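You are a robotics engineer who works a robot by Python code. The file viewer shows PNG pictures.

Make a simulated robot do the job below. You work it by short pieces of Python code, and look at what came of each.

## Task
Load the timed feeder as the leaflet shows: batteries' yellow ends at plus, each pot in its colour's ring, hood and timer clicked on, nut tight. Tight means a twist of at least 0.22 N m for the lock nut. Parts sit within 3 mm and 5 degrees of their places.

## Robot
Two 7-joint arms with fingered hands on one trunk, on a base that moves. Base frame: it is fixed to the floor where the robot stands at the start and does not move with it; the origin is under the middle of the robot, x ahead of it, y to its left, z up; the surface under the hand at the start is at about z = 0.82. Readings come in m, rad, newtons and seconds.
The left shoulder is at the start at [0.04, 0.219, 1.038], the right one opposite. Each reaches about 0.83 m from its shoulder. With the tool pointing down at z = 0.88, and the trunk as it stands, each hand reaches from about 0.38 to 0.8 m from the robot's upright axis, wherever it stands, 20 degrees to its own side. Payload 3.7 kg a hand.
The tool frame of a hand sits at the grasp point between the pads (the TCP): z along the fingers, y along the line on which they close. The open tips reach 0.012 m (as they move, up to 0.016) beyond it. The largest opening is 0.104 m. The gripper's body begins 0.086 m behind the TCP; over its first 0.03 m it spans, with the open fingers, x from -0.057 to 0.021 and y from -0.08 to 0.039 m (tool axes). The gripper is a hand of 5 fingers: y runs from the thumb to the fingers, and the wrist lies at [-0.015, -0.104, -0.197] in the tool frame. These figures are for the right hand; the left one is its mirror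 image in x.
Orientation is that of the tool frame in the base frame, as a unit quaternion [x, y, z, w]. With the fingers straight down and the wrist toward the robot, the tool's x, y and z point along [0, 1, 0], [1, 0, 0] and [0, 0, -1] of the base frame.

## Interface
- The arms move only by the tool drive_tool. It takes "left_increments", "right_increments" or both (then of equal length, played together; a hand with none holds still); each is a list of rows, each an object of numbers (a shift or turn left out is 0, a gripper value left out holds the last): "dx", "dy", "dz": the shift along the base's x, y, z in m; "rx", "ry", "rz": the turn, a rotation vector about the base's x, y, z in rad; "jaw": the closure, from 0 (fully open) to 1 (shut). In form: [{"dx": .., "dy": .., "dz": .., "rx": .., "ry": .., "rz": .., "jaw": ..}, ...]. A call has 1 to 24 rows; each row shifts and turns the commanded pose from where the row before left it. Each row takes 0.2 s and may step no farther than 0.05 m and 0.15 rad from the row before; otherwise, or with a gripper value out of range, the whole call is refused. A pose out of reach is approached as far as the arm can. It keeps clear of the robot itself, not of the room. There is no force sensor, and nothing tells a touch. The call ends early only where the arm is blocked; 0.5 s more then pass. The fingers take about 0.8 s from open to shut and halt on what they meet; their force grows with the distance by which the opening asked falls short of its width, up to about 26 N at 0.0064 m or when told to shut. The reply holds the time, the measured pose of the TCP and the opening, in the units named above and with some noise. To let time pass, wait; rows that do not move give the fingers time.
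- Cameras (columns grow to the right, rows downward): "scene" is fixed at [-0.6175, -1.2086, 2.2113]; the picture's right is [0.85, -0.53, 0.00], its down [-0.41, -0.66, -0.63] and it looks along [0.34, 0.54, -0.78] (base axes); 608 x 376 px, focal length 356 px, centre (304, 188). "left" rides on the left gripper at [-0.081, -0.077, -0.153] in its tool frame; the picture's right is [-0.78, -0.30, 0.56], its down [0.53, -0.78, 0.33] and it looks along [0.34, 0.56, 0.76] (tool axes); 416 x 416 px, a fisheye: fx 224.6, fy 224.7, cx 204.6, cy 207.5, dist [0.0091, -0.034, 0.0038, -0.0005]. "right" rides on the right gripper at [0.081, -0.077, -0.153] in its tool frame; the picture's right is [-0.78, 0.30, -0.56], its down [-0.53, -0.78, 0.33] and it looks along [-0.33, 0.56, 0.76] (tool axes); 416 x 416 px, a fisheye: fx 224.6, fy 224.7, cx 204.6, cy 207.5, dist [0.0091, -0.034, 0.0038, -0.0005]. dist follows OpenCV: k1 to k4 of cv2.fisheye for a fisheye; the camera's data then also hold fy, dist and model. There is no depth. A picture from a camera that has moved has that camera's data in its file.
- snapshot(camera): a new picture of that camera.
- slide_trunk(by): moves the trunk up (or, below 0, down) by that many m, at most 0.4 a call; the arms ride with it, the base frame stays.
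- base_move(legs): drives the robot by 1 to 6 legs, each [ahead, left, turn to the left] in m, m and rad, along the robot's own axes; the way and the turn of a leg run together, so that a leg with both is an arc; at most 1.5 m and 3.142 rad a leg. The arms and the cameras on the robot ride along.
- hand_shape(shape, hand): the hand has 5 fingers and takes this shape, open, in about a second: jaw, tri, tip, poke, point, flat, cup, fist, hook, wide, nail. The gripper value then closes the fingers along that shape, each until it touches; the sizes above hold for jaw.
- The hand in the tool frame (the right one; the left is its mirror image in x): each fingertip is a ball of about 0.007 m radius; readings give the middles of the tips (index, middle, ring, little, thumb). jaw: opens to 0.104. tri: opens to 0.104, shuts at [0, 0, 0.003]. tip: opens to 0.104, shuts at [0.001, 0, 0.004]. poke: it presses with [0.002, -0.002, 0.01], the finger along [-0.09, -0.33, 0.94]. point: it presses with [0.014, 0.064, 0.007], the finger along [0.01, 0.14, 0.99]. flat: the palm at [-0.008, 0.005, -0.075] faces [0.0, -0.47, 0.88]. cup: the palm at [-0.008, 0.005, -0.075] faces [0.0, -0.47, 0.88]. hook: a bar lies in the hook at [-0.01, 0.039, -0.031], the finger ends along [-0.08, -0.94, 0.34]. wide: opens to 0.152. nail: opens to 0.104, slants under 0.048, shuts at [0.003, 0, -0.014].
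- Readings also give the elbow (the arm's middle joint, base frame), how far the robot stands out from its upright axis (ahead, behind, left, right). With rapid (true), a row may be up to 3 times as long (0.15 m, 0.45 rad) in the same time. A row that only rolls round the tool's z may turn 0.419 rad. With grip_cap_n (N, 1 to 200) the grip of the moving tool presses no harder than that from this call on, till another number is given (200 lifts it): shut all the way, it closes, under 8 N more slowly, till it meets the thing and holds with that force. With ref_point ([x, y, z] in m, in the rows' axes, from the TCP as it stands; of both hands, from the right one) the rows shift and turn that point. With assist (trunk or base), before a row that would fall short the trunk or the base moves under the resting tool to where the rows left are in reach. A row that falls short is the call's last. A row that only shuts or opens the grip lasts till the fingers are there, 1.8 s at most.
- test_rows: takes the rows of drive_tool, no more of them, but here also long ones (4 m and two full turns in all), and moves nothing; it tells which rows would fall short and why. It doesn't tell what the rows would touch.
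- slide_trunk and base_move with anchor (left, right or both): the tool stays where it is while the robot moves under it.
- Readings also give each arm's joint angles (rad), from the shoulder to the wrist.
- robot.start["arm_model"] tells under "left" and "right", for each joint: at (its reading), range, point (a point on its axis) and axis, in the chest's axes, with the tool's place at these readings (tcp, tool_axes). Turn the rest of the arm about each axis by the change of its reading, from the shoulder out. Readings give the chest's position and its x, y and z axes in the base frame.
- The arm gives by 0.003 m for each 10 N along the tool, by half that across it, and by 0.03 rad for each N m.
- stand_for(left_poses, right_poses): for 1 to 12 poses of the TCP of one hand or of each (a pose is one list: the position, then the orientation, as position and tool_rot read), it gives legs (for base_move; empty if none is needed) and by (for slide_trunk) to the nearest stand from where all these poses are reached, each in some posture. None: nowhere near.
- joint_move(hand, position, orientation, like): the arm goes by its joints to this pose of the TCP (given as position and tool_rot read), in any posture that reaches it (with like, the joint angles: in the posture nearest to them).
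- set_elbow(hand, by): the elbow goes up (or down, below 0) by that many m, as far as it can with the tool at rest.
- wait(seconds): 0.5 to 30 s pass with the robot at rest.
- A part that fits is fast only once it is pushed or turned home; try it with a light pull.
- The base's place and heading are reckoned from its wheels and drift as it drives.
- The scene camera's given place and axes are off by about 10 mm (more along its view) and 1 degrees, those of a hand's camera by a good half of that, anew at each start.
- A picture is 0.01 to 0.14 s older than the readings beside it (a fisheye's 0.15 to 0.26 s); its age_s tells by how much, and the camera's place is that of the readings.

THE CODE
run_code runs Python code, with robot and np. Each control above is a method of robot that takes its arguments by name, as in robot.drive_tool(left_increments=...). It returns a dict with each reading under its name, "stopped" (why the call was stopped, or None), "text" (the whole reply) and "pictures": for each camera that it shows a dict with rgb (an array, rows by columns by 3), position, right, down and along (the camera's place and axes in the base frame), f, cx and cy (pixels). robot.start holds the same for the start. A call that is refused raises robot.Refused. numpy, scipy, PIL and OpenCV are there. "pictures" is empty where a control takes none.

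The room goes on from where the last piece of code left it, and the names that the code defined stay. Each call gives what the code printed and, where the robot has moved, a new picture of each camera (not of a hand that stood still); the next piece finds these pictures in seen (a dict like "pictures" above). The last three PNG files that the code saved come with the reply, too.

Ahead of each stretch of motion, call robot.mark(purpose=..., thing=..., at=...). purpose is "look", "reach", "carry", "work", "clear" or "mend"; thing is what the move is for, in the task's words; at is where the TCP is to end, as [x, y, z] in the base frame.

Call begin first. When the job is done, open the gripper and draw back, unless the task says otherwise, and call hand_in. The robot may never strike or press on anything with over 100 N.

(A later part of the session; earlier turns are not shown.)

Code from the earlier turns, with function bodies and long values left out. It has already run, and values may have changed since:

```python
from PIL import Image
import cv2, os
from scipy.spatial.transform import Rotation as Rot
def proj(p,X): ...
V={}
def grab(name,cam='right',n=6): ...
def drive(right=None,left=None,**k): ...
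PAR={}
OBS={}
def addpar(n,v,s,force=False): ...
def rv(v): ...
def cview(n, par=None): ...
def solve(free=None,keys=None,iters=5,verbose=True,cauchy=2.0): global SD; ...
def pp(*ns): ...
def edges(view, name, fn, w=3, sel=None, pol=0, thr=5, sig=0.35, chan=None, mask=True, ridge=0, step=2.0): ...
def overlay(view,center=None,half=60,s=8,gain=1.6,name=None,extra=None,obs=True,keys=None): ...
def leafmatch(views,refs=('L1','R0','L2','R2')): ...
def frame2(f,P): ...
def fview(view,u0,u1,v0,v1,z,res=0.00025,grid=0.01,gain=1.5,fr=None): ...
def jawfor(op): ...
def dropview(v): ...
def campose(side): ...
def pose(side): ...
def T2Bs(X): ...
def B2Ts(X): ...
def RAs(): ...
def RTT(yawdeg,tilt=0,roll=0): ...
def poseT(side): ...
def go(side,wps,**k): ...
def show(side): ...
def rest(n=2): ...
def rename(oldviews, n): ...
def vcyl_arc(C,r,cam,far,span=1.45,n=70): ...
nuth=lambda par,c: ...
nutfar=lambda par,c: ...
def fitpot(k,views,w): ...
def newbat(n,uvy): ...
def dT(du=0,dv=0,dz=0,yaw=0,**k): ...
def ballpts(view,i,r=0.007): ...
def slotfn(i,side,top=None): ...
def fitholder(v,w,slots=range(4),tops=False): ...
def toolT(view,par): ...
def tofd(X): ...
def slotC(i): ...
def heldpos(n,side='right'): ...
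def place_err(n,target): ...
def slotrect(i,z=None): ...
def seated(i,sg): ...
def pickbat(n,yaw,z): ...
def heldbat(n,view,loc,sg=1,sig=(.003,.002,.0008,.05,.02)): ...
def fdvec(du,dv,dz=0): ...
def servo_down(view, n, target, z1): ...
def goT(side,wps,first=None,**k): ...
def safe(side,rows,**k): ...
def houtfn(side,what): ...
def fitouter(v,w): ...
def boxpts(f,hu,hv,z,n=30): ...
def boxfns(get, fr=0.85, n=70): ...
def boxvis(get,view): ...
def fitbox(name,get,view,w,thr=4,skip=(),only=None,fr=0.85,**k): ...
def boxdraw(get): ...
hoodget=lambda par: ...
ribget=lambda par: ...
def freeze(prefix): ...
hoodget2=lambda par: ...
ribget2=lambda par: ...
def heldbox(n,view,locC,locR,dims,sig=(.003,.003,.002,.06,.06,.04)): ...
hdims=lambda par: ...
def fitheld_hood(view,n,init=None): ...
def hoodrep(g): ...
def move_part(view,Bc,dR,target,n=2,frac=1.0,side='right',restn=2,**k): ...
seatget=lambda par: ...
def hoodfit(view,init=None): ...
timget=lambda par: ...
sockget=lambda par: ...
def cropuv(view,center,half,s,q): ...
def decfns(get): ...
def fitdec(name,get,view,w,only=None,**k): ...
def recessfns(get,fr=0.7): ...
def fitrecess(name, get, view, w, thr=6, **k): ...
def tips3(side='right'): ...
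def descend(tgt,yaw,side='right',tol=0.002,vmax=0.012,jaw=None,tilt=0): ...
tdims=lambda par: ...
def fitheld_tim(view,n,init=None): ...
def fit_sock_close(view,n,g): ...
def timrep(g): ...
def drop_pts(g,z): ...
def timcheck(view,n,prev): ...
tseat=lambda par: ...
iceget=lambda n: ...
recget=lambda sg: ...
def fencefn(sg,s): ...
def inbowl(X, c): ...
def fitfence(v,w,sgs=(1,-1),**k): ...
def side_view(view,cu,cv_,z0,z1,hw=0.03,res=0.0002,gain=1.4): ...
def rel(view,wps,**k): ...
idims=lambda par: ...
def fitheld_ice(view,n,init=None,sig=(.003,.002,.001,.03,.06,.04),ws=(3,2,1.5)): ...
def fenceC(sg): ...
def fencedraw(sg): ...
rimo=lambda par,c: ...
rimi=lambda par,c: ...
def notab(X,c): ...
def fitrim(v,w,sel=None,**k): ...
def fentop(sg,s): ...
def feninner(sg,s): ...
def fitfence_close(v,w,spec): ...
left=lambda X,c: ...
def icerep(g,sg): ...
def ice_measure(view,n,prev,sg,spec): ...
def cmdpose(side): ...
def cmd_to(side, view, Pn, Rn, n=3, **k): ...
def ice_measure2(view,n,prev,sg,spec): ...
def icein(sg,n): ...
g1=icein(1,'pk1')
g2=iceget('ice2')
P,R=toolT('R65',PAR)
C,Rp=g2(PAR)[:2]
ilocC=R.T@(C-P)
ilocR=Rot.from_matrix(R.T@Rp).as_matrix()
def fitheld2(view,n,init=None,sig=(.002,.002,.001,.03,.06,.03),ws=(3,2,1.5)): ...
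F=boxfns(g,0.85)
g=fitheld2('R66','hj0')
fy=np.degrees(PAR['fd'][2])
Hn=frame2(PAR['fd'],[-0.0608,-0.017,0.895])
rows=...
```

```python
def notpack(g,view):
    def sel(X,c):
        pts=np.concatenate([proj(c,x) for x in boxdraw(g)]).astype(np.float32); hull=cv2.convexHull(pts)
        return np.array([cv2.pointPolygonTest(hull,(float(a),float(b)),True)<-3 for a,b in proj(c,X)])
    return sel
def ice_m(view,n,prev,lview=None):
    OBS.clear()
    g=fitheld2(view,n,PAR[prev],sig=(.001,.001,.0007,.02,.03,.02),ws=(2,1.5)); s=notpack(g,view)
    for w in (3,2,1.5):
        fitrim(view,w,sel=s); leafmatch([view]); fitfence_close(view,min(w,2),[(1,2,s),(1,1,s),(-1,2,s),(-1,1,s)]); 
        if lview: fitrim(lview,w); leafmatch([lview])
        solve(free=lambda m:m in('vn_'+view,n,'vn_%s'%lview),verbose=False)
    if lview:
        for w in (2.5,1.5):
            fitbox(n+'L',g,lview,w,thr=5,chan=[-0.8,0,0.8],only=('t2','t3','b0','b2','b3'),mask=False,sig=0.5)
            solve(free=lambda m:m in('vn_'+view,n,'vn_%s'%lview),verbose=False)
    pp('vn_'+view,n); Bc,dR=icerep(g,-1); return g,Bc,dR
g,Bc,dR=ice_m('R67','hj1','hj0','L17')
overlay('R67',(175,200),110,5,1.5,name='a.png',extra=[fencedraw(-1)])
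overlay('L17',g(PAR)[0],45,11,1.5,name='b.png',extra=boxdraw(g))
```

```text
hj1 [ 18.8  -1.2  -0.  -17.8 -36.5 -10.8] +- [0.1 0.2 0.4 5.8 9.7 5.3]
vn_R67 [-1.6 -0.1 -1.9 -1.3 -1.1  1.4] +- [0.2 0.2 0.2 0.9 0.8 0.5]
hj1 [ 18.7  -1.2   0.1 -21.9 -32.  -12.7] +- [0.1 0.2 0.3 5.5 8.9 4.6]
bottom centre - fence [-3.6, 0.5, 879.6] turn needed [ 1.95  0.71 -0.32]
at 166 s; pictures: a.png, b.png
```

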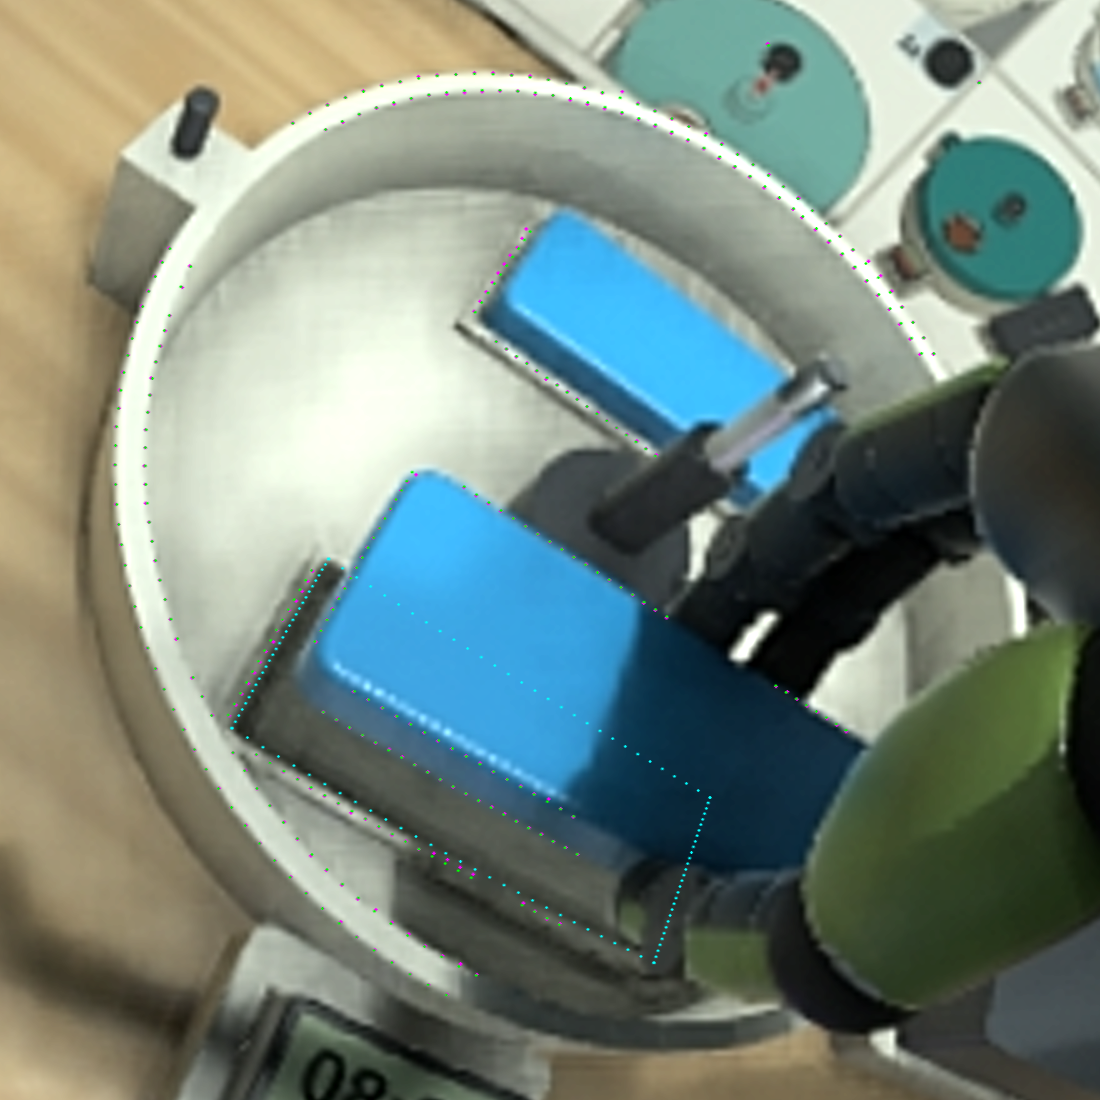

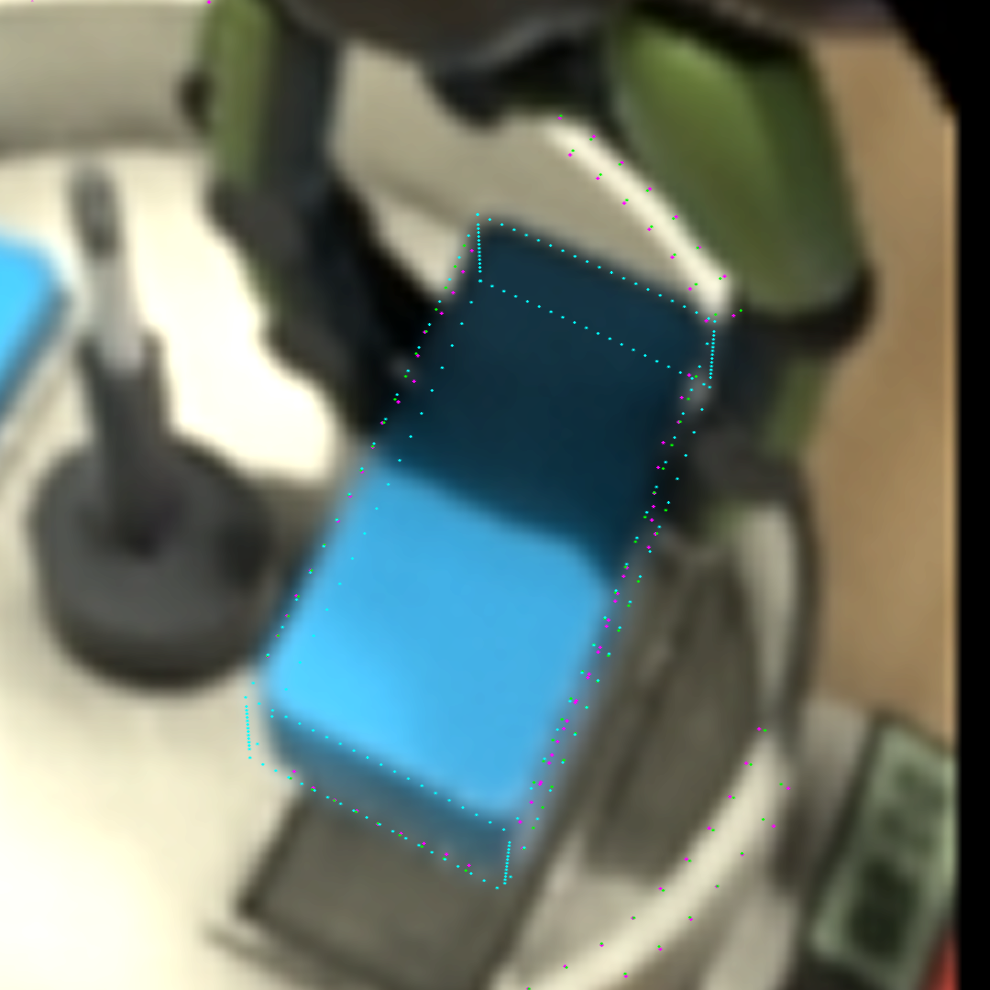

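```python
P,R=toolT('R67',PAR); Rr=rv(dR)
T1=frame2(PAR['fd'],[-0.0608,0,0.866]); T2=frame2(PAR['fd'],[-0.0608,0,0.8405])
rows=cmd_to('right','R67',T1+Rr@(P-Bc),Rr@R,2)+[dT(0,0,-0.010),dT(0,0,-0.009),dT(0,0,-0.0065)]
r=drive(right=rows+rest(2)); print(tips3())
grab('R68'); grab('L18','left')
g,Bc,dR=ice_m('R68','hj2','hj1','L18')
overlay('R68',(175,210),90,6,1.6,name='a.png',extra=[fencedraw(-1)])
overlay('L18',g(PAR)[0],45,11,1.5,name='b.png',extra=[fencedraw(-1)])
print(((cmdpose('right')[0]-poseT('right')[0])*1000).round(1))
```

```text
right T [-75.2 -30.3 855.2] yaw 0.74 z-axis [-0.0265  0.0393] open 0.0346 q [1.449, -0.026, -1.742, 1.59, 0.869, -1.653, 2.049] elbow [-0.067 -0.326  1.104] chest 1.1469 t 167.2
[[9.2, 24.7, 4.4], [-8.7, 24.8, 4.7], [1.4, -26.9, 3.0]]
hj2 [ 18.8  -0.9   0.1  -6.1 -39.6 -12.3] +- [0.1 0.2 0.4 5.7 9.6 5.3]
vn_R68 [ 0.8  0.5  0.4 -2.1  0.6  0.5] +- [0.2 0.2 0.2 0.9 0.8 0.5]
hj2 [ 18.8  -1.1  -0.3  -3.2 -36.2 -13.7] +- [0.1 0.2 0.3 5.4 9.1 4.9]
bottom centre - fence [0.9, -3.0, 840.8] turn needed [ 0.02 -1.76  1.1 ]
[ 0.5 -0.2 -0.5]
at 167 s; pictures: scene, right, a.png, b.png
```

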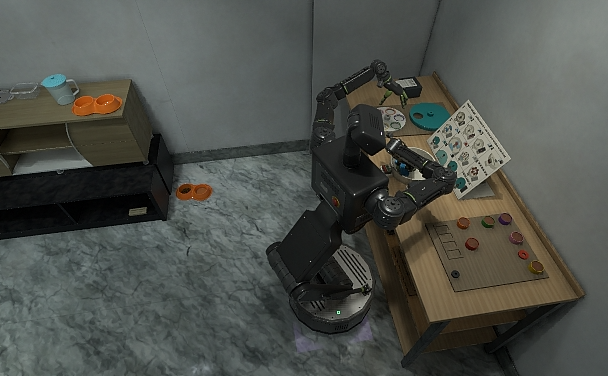

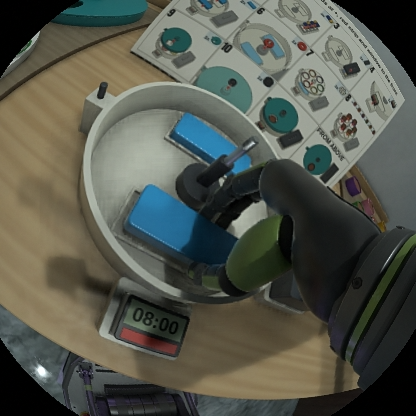

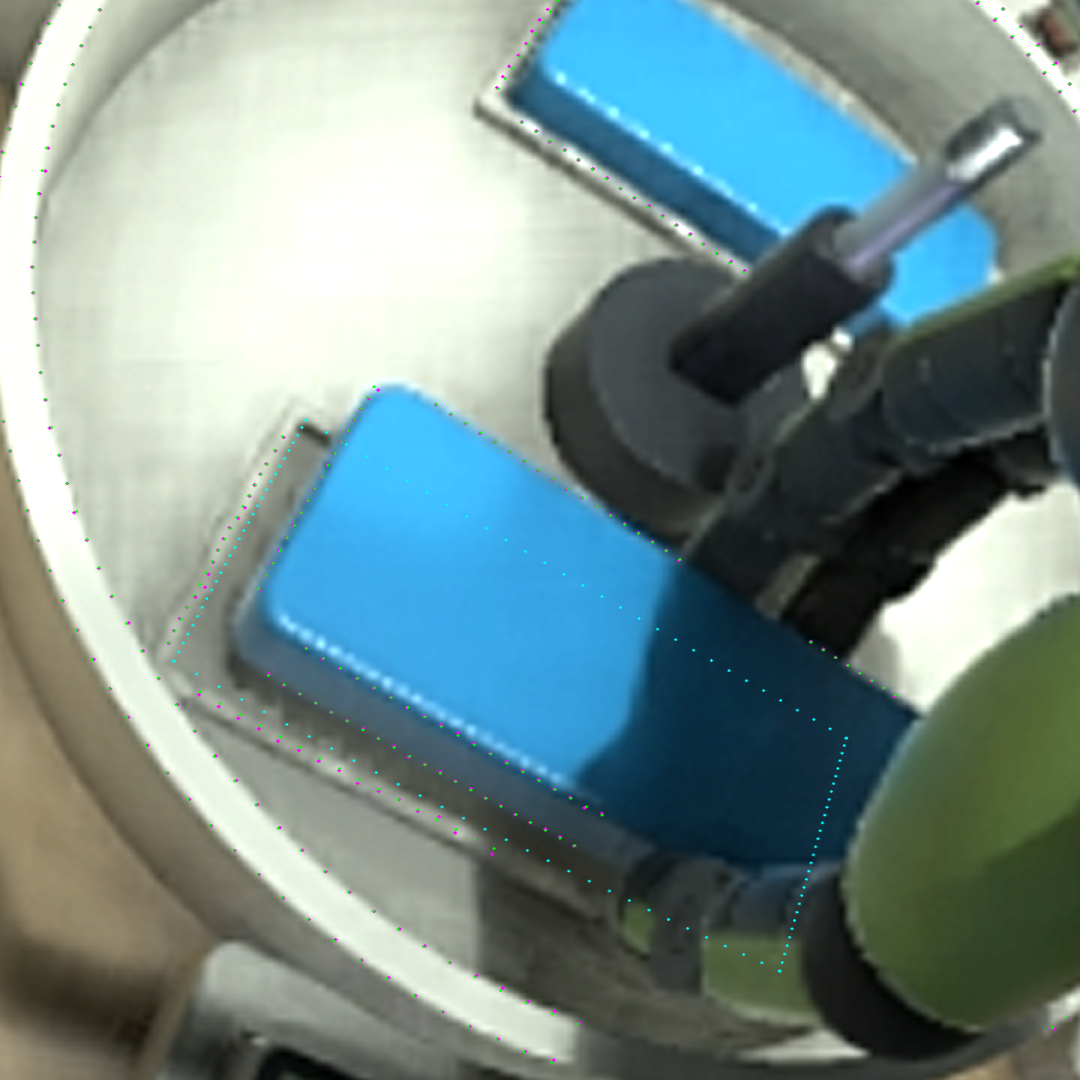

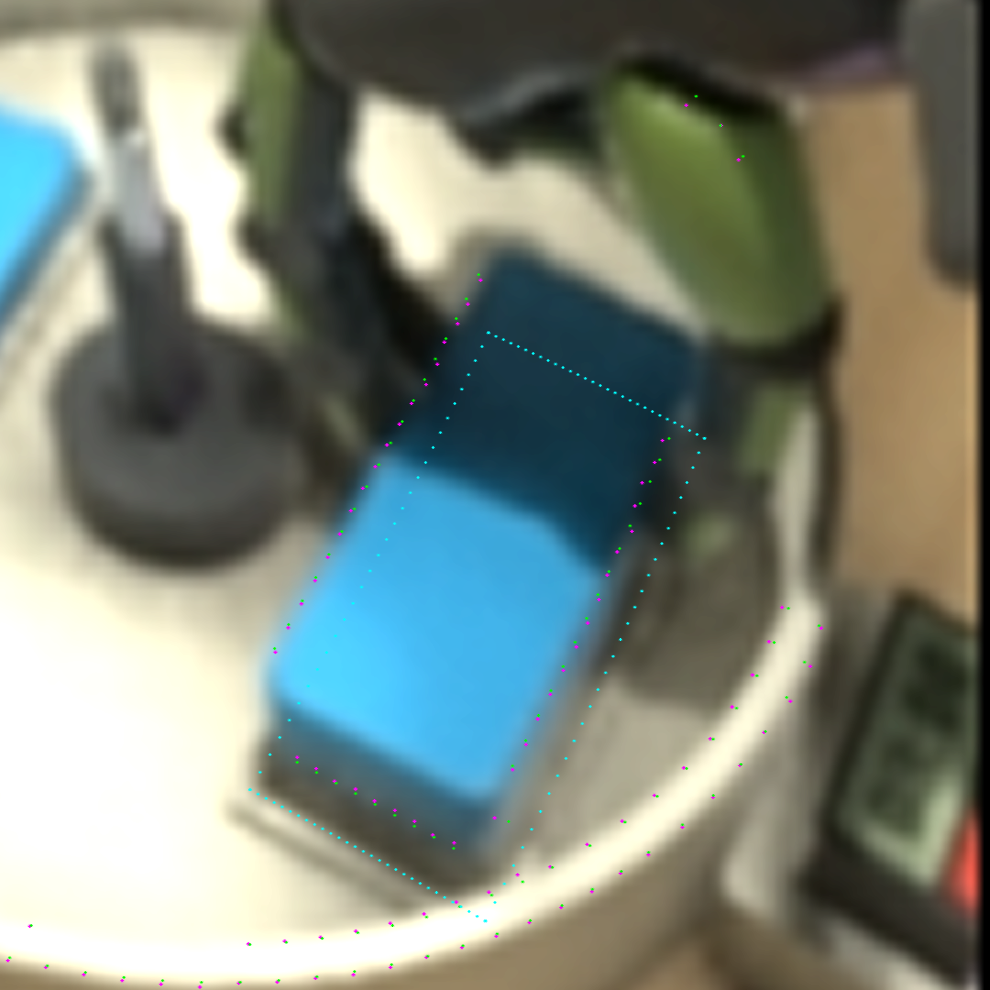

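```python
rows=move_part('R68',Bc,dR*np.array([1,0.55,0.9]),frame2(PAR['fd'],[-0.0608,-0.0003,0.837]),n=2)
r=drive(right=rows+rest(2))
grab('R69'); grab('L19','left')
g,Bc,dR=ice_m('R69','hj3','hj2','L19')
overlay('R69',(175,210),90,6,1.6,name='a.png',extra=[fencedraw(-1)])
print(((cmdpose('right')[0]-poseT('right')[0])*1000).round(1))
```

```text
right T [-74.7 -27.  850.1] yaw 1.67 z-axis [-0.0135  0.0427] open 0.0346 q [1.407, -0.028, -1.714, 1.588, 0.81, -1.676, 2.021] elbow [-0.07  -0.326  1.09 ] chest 1.1464 t 168.3
hj3 [ 19.3  -0.9   0.   -0.2 -30.1 -10.2] +- [0.1 0.2 0.4 5.6 9.7 5.4]
vn_R69 [ 1.4  2.1 -1.3 -2.1  2.8  1.6] +- [0.2 0.2 0.2 0.9 0.7 0.5]
hj3 [ 19.3  -0.8   0.2  -3.1 -26.6 -12.2] +- [0.1 0.2 0.3 5.3 9.  4.8]
bottom centre - fence [0.0, -0.0, 836.7] turn needed [-0.67 -0.92  0.35]
[-1.3 -0.6  0.2]
at 168 s; pictures: scene, right, a.png
```

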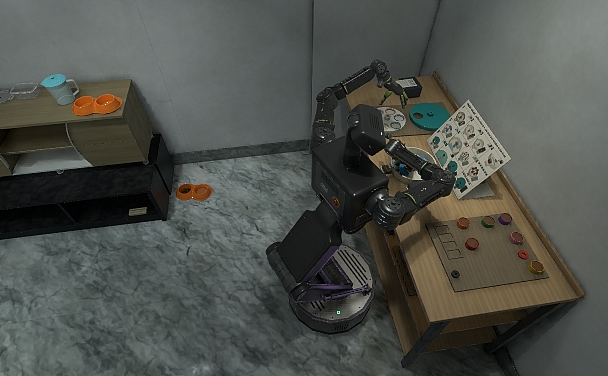

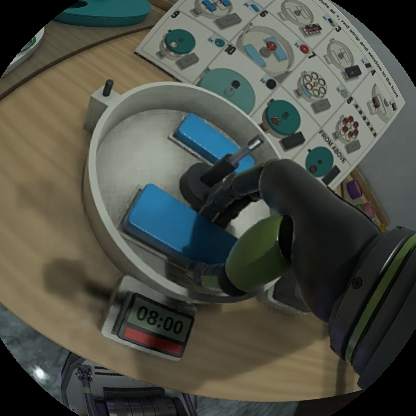

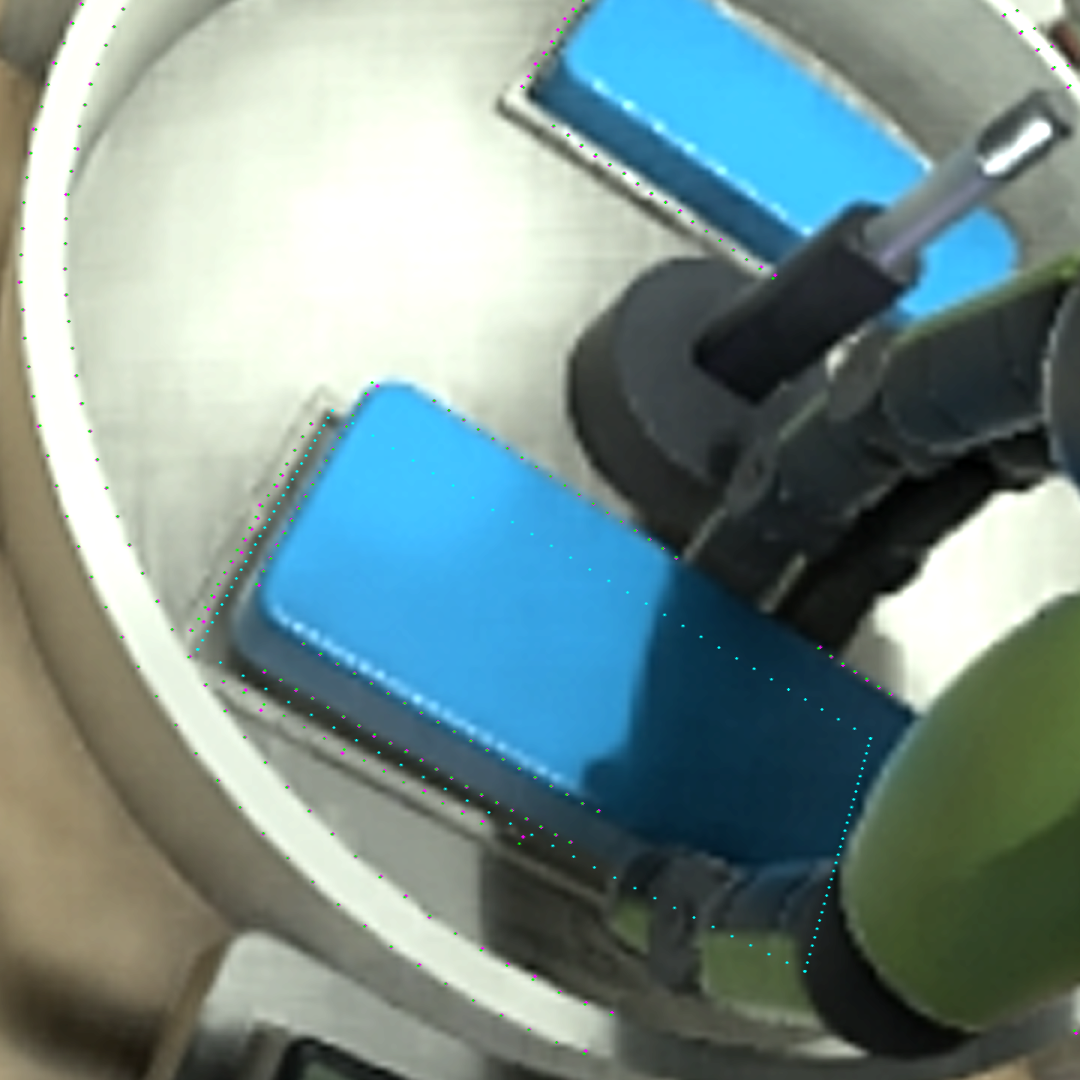

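```python
rows=move_part('R69',Bc,dR*np.array([0.5,0.3,0.8]),frame2(PAR['fd'],[-0.0607,0,0.832]),n=2)
r=drive(right=rows+rest(2)); print(tips3())
grab('R70'); grab('L20','left')
g,Bc,dR=ice_m('R70','hj4','hj3','L20'); pp('vn_L17','vn_L18','vn_L19','vn_L20')
overlay('R70',(175,210),90,6,1.6,name='a.png',extra=[fencedraw(-1)])
d=np.clip(128+3*(V['L20']['rgb'].astype(float)-V['L17']['rgb'].astype(float)),0,255).astype(np.uint8)
Image.fromarray(cv2.resize(d,None,fx=2,fy=2,interpolation=cv2.INTER_CUBIC)).save('b.png')
print(((cmdpose('right')[0]-poseT('right')[0])*1000).round(1))
```

```text
right T [-75.7 -28.4 846.3] yaw 1.99 z-axis [-0.0074  0.0332] open 0.0346 q [1.346, -0.026, -1.667, 1.58, 0.74, -1.712, 1.974] elbow [-0.072 -0.326  1.075] chest 1.1463 t 169.5
[[8.8, 24.7, 3.9], [-8.1, 24.9, 3.7], [0.8, -27.1, 3.4]]
hj4 [ 19.3  -0.7   0.3  -4.9 -38.   -6. ] +- [0.1 0.2 0.4 5.7 9.7 5.4]
vn_R70 [-0.3  0.2 -0.6 -0.2 -0.3  3.3] +- [0.2 0.2 0.2 0.8 0.8 0.5]
hj4 [ 19.3  -0.6   0.7  -9.5 -32.7  -9.3] +- [0.1 0.2 0.3 5.5 9.1 4.9]
bottom centre - fence [0.7, 1.2, 831.2] turn needed [-0.02 -0.17  0.16]
vn_L17 [ 0.  -0.5 -0.2  0.6  1.1  0.5] +- 
vn_L18 [ 0.3 -0.5  0.2  1.1  0.7  0.9] +- 
vn_L19 [ 0.2 -0.6 -0.4  0.6  1.2  0.7] +- 
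vn_L20 [ 0.2 -0.5 -0.6  0.6  1.3  0.8] +- [0.4 0.3 0.3 0.9 0.9 0.7]
[-0.1  1.5 -0.3]
at 170 s; pictures: scene, right, a.png, b.png
```

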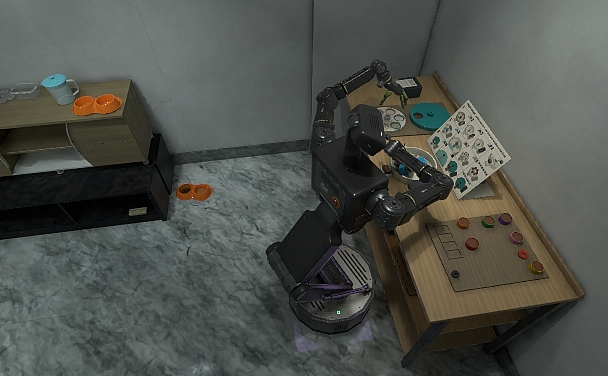

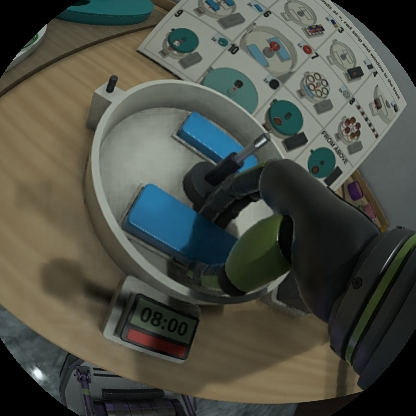

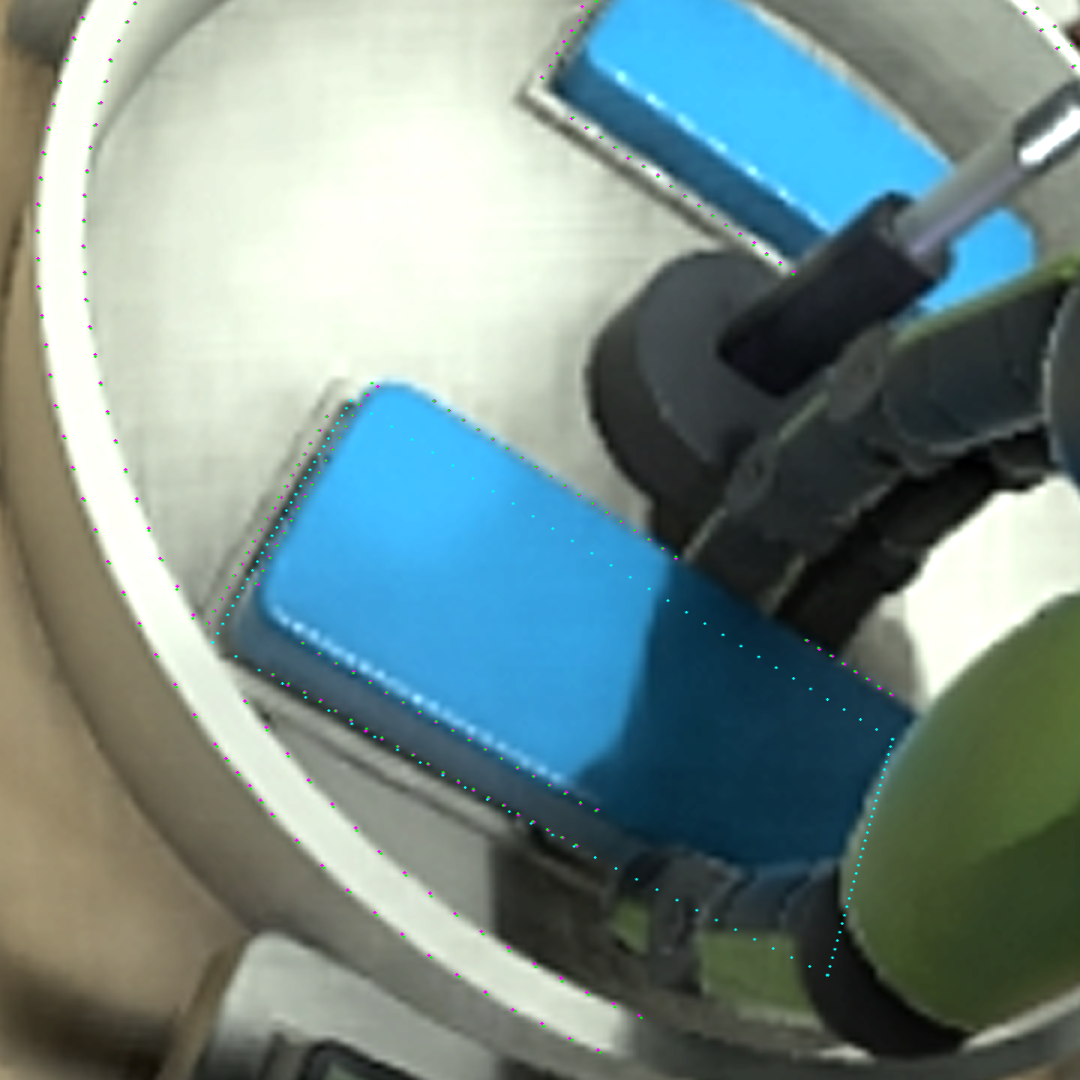

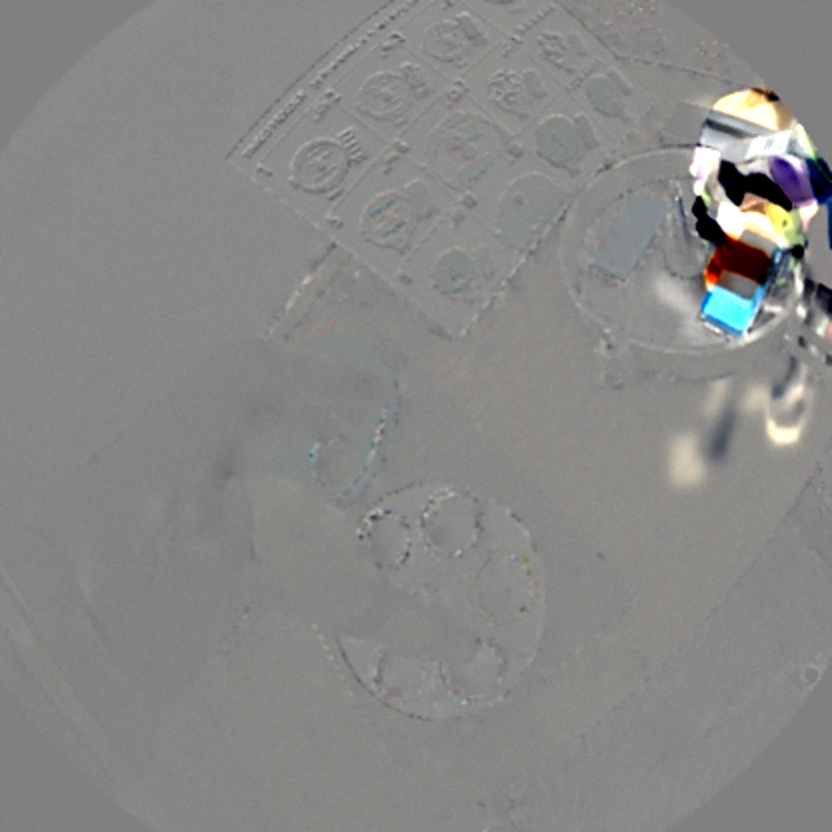

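```python
fr=np.array([0.285,-0.56,0.0])
ims=[fview(v,-0.03,0.03,-0.03,0.03,0.838,res=0.00012,fr=fr,gain=1.7) for v in ['R64','R65','R66','R26','R41','R50']]
Image.fromarray(np.vstack([np.hstack(ims[:3]),np.hstack(ims[3:])])).save('a.png')
for v in ['R64','R65','R66','R26','R41','R50','R51','R52']: print(v,(cview(v)['position']*1000).round(), proj(cview(v),np.array([0.285,-0.56,0.835])).round())
ims=[overlay(v,frame2(PAR['fd'],[0,0,0.885]),45,6,2.0,obs=False) for v in ['R61','R63','R67','R68','R70','L16']]
Image.fromarray(np.vstack([np.hstack(ims[:3]),np.hstack(ims[3:])])).save('b.png')
```

```text
R64 [ 242. -552. 1038.] [ 29. 257.]
R65 [ 246. -557. 1000.] [ 23. 258.]
R66 [ 247. -557. 1031.] [ 30. 264.]
R26 [ 118. -436. 1071.] [212. 220.]
R41 [ -41. -552. 1035.] [187.  88.]
R50 [-241. -103. 1011.] [-1000. -1000.]
R51 [-241. -104. 1014.] [-1000. -1000.]
R52 [ -63. -635. 1026.] [314. 269.]
at 170 s; pictures: a.png, b.png
```

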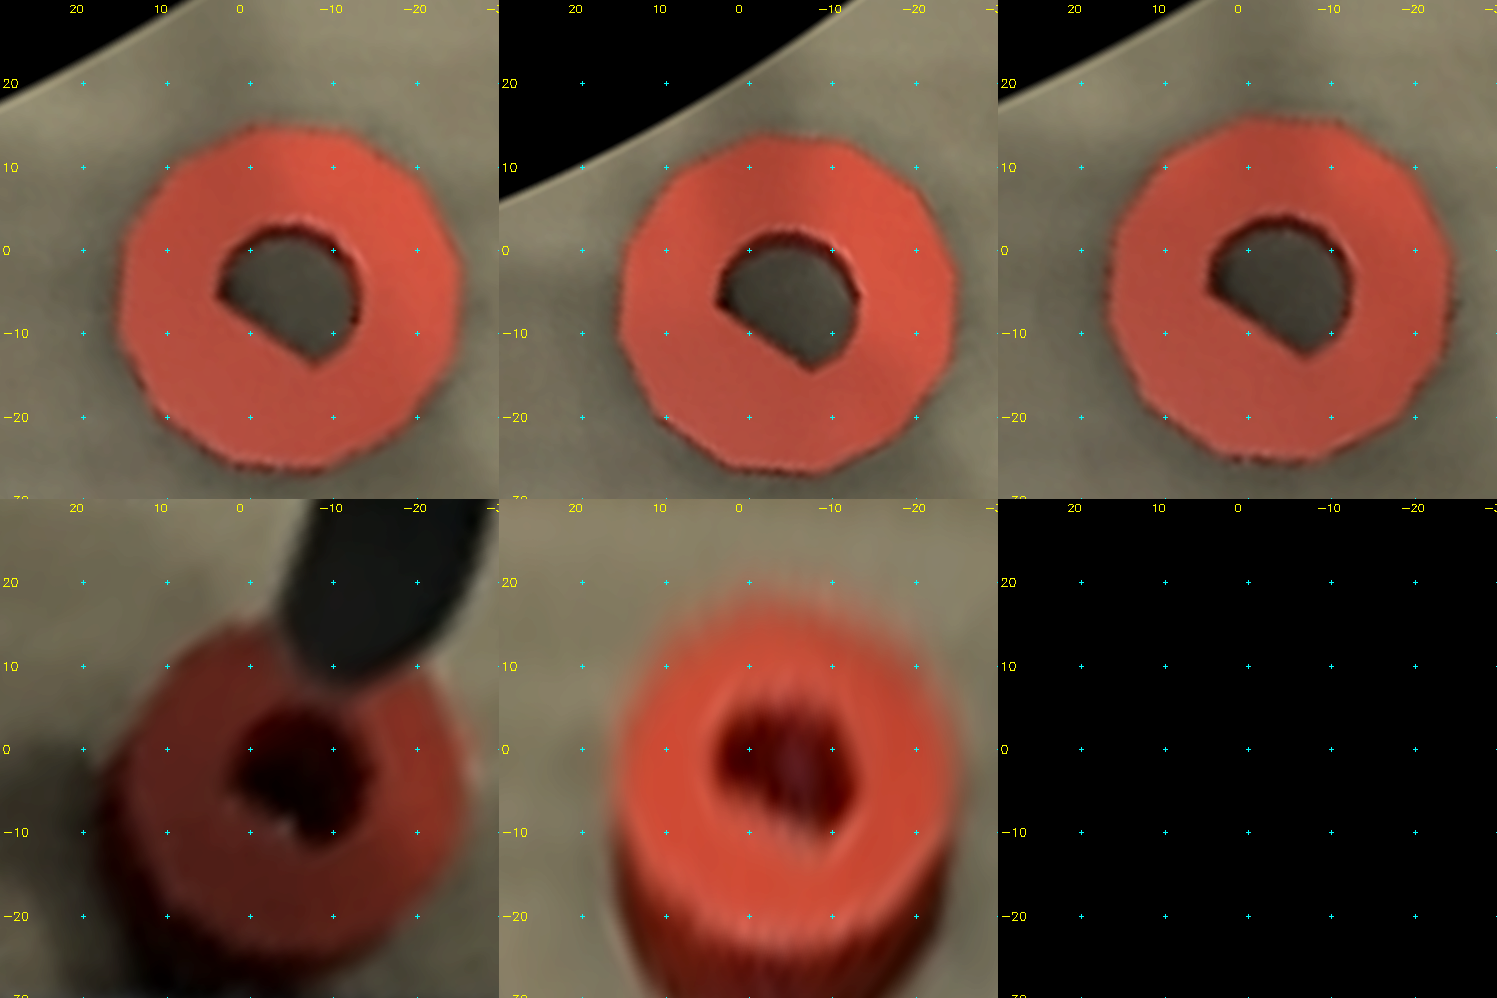

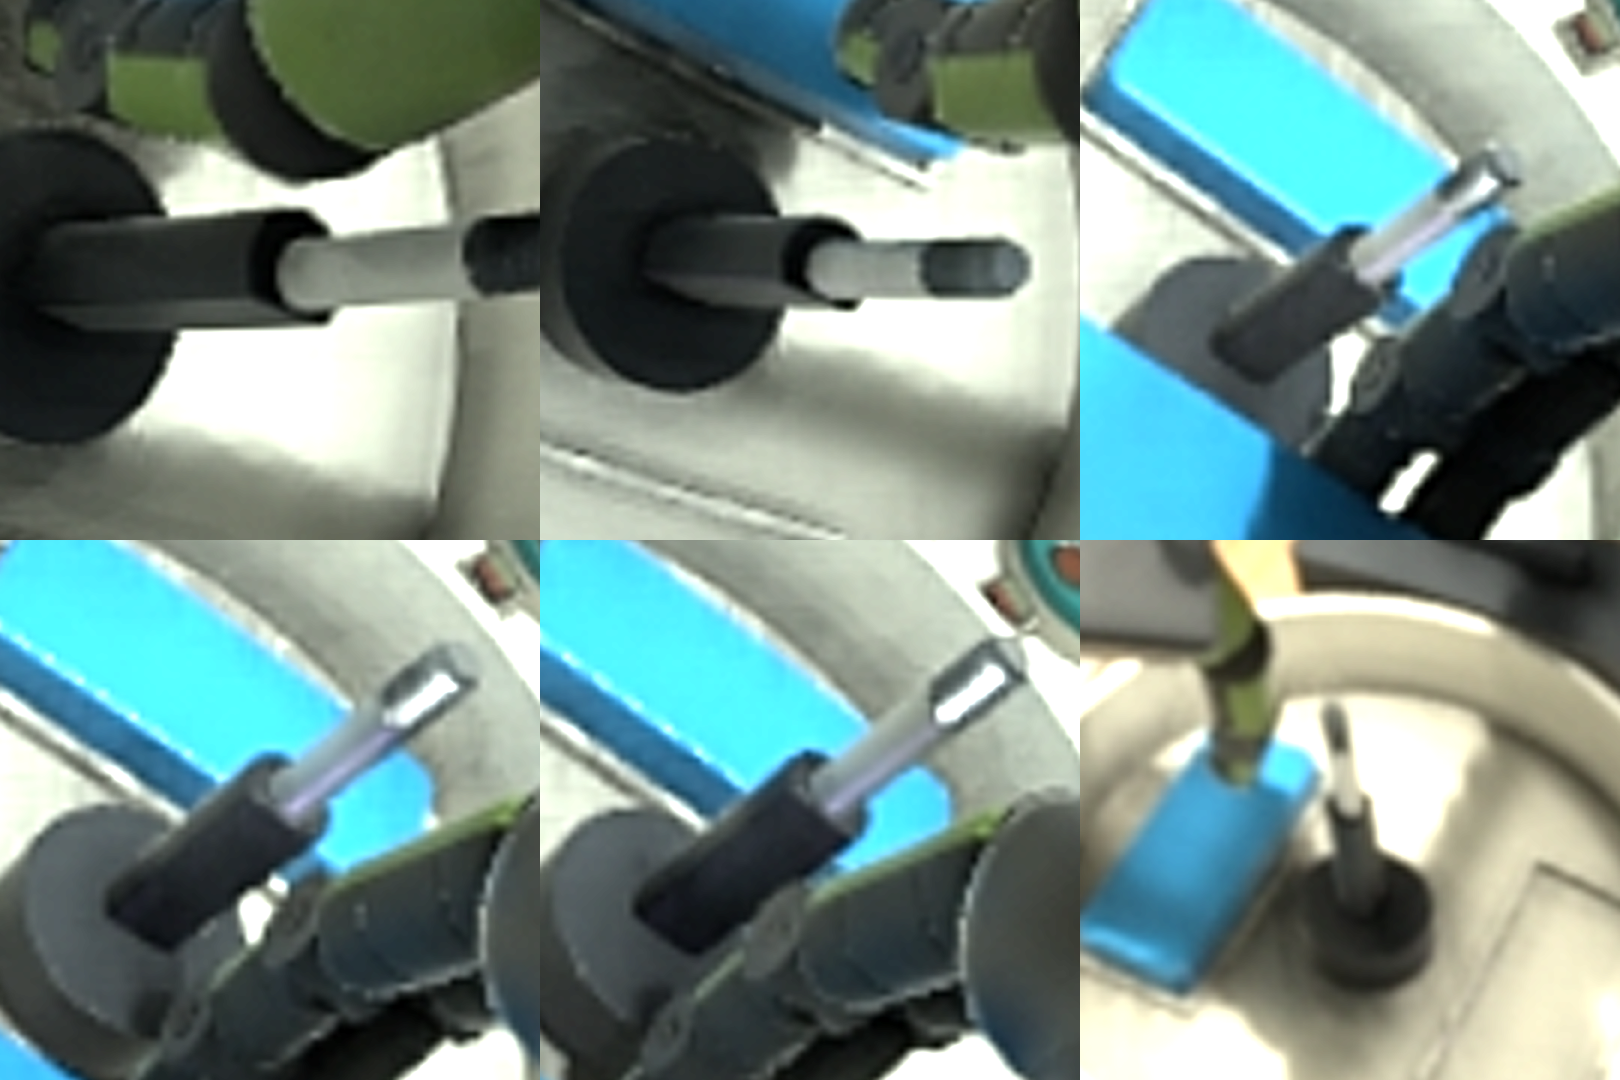

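```python
OBS.clear()
addpar('wa',[0.2795,-0.565,np.radians(145.3)],[.003,.003,.1],force=True)   # centre, direction of the flat's normal
addpar('wdim',[0.0203,0.0083,0.0047,0.8395,0.8315],[.002,.001,.001,.004,.001],force=True)
def washer_fns(get):
    # get(par)-> top centre, R (x toward the flat, z up)
    def T(par,X): C,R=get(par); return C+X@R.T
    def outer(z):
        def f(par,c):
            d=par['wdim']; a=np.linspace(0,2*np.pi,120); return T(par,np.c_[d[0]*np.cos(a),d[0]*np.sin(a),np.full(120,z*(d[4]-d[3]))])
        return f
    def arc(par,c):
        d=par['wdim']; a=np.linspace(np.radians(65),np.radians(295),60); return T(par,np.c_[d[1]*np.cos(a),d[1]*np.sin(a),np.zeros(60)])
    def flat(par,c):
        d=par['wdim']; return T(par,np.c_[np.full(30,d[2]),np.linspace(-.0053,.0053,30),np.zeros(30)])
    return dict(top=outer(0),bot=outer(1),arc=arc,flat=flat)
gw=lambda par:(np.r_[par['wa'][:2],par['wdim'][3]],rv([0,0,par['wa'][2]]))
WF=washer_fns(gw)
def facing(get,thr=0.35):
    def sel(X,c):
        C=get(PAR)[0]; n=X-C; n[:,2]=0; n/=np.linalg.norm(n,axis=1)[:,None]; d=c['position']-X; d[:,2]=0; d/=np.linalg.norm(d,axis=1)[:,None]
        return (n*d).sum(1)>thr
    return sel
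def fitwasher(name,F,get,v,w,bot=False,**k):
    for e in ('top','arc','flat'): edges(v,name+e,F[e],w=w,thr=8,step=1,chan=[1,0,0] if e!='top' else [1,-0.4,-0.4],**k)
    if bot: edges(v,name+'bot',F['bot'],w=w,thr=4,step=1,chan=[0,0.7,0.7],sel=facing(get,0.5))
for w in (2.5,2,1.5,1.2):
    for v in ('R64','R65','R66','R41','R52'): fitwasher('wa',WF,gw,v,w,bot=v in('R41','R52'))
    solve(free=lambda m:m in('wa','wdim','vn_R65','vn_R66','vn_R64'),verbose=False)
pp('wa','wdim'); print(np.degrees(PAR['wa'][2]))
ims=[overlay(v,gw(PAR)[0],h,600//(2*h),1.6) for v,h in [('R64',30),('R65',30),('R41',20),('R52',20)]]
Image.fromarray(np.vstack([np.hstack(ims[:2]),np.hstack(ims[2:])])).save('a.png')
ims=[fview(v,-0.025,0.025,-0.025,0.025,z,res=0.0001,grid=0.005,gain=2.5) for v,z in [('R61',0.8895),('R63',0.8895),('R68',0.8895),('R67',0.8475),('R68',0.8475),('R70',0.8475)]]
Image.fromarray(np.vstack([np.hstack(ims[:3]),np.hstack(ims[3:])])).save('b.png')
```

```text
wa [ 279.2 -564.1 2532.9] +- [ 0.5  0.2 15.1]
wdim [ 20.2   8.7   5.1 839.5 831.4] +- [0.1 0.  0.1 0.3 0.3]
145.12223350130319
at 170 s; pictures: a.png, b.png
```

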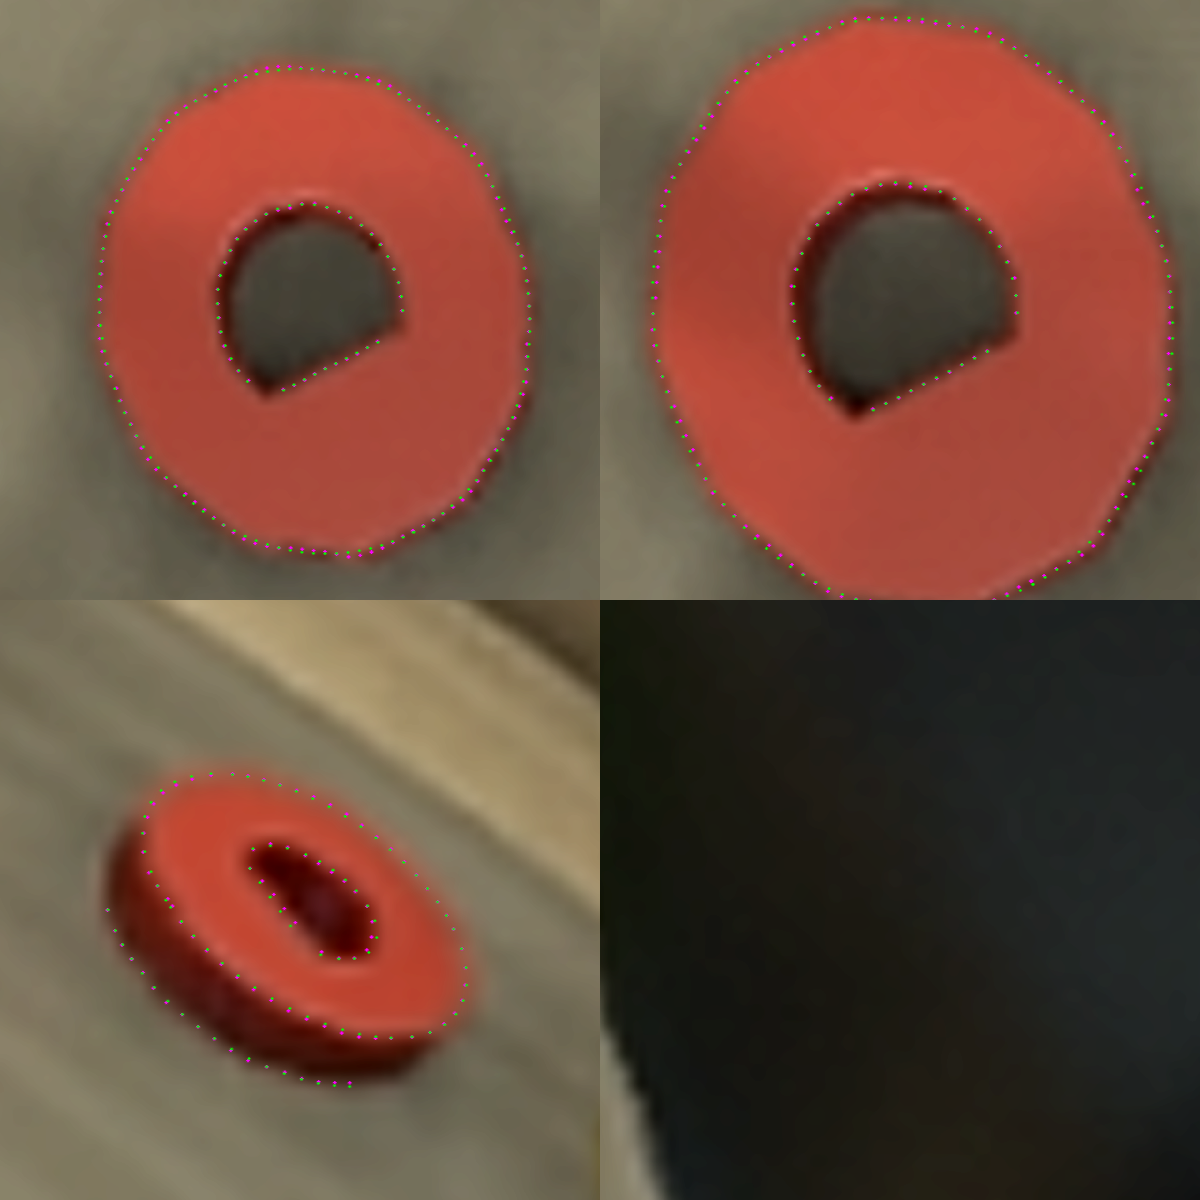

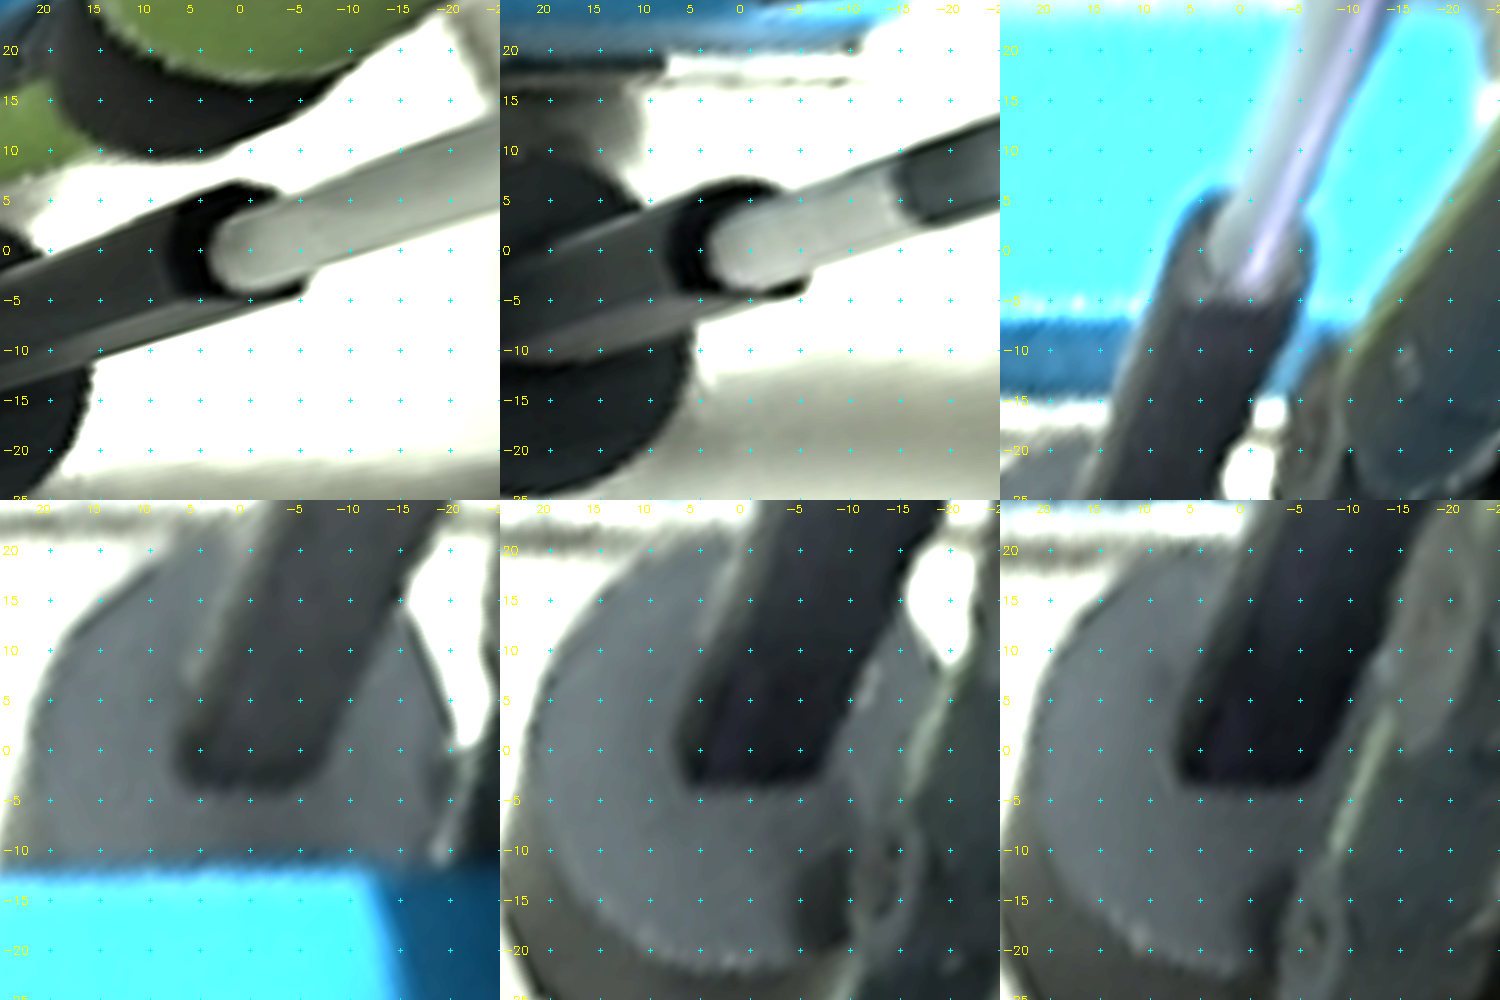

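```python
P0=poseT('right')[0]
robot.mark(purpose='clear',thing='ice pack',at=T2Bs(P0+np.array([0,-0.012,0.07])).tolist())
r=drive(right=[{'jaw':jawfor(0.042)},dT(0,0,0.003,jaw=jawfor(0.045)),dT(0,0,0.009),dT(0,-0.002,0.018),dT(0,-0.005,0.024),dT(0,-0.005,0.016)]+rest(2))
grab('R71'); grab('L21','left'); OBS.clear()
for w in (3,2,1.5):
    for v in ('R71','L21'): fitrim(v,w); leafmatch([v])
    fitfence_close('R71',2,[(1,2,None),(1,1,None),(-1,2,None),(-1,1,None)])
    solve(free=lambda m:m in('vn_R71','vn_L21','fd'),verbose=False)
pp('fd','vn_R71','vn_L21')
g2i=icein(-1,'pk2'); ex=boxdraw(g1)+boxdraw(g2i)
im1=overlay('R71',frame2(PAR['fd'],[-0.01,0,0.84]),75,6,1.5,extra=ex,obs=False)
im2=overlay('L21',frame2(PAR['fd'],[0,0,0.84]),56,8,1.3,extra=ex,obs=False)
n=min(im1.shape[0],im2.shape[0]); Image.fromarray(np.hstack([im1[:n],im2[:n]])).save('a.png')
```

```text
right T [-76.1 -38.8 915.4] yaw 1.96 z-axis [-0.0084  0.0352] open 0.044 q [1.461, 0.01, -1.569, 1.682, 0.855, -1.817, 1.955] elbow [-0.06  -0.338  1.115] chest 1.1468 t 171.7
fd [-17.6  -7.2  46.6] +- [0.2 0.2 1.8]
vn_R71 [ 1.   1.6 -1.  -0.8  0.9  0.2] +- [0.4 0.4 0.3 1.  0.9 0.8]
vn_L21 [ 0.4 -0.6 -0.5  1.2  0.9  0.7] +- [0.4 0.4 0.4 0.9 0.9 0.8]
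at 172 s; pictures: scene, right, a.png
```

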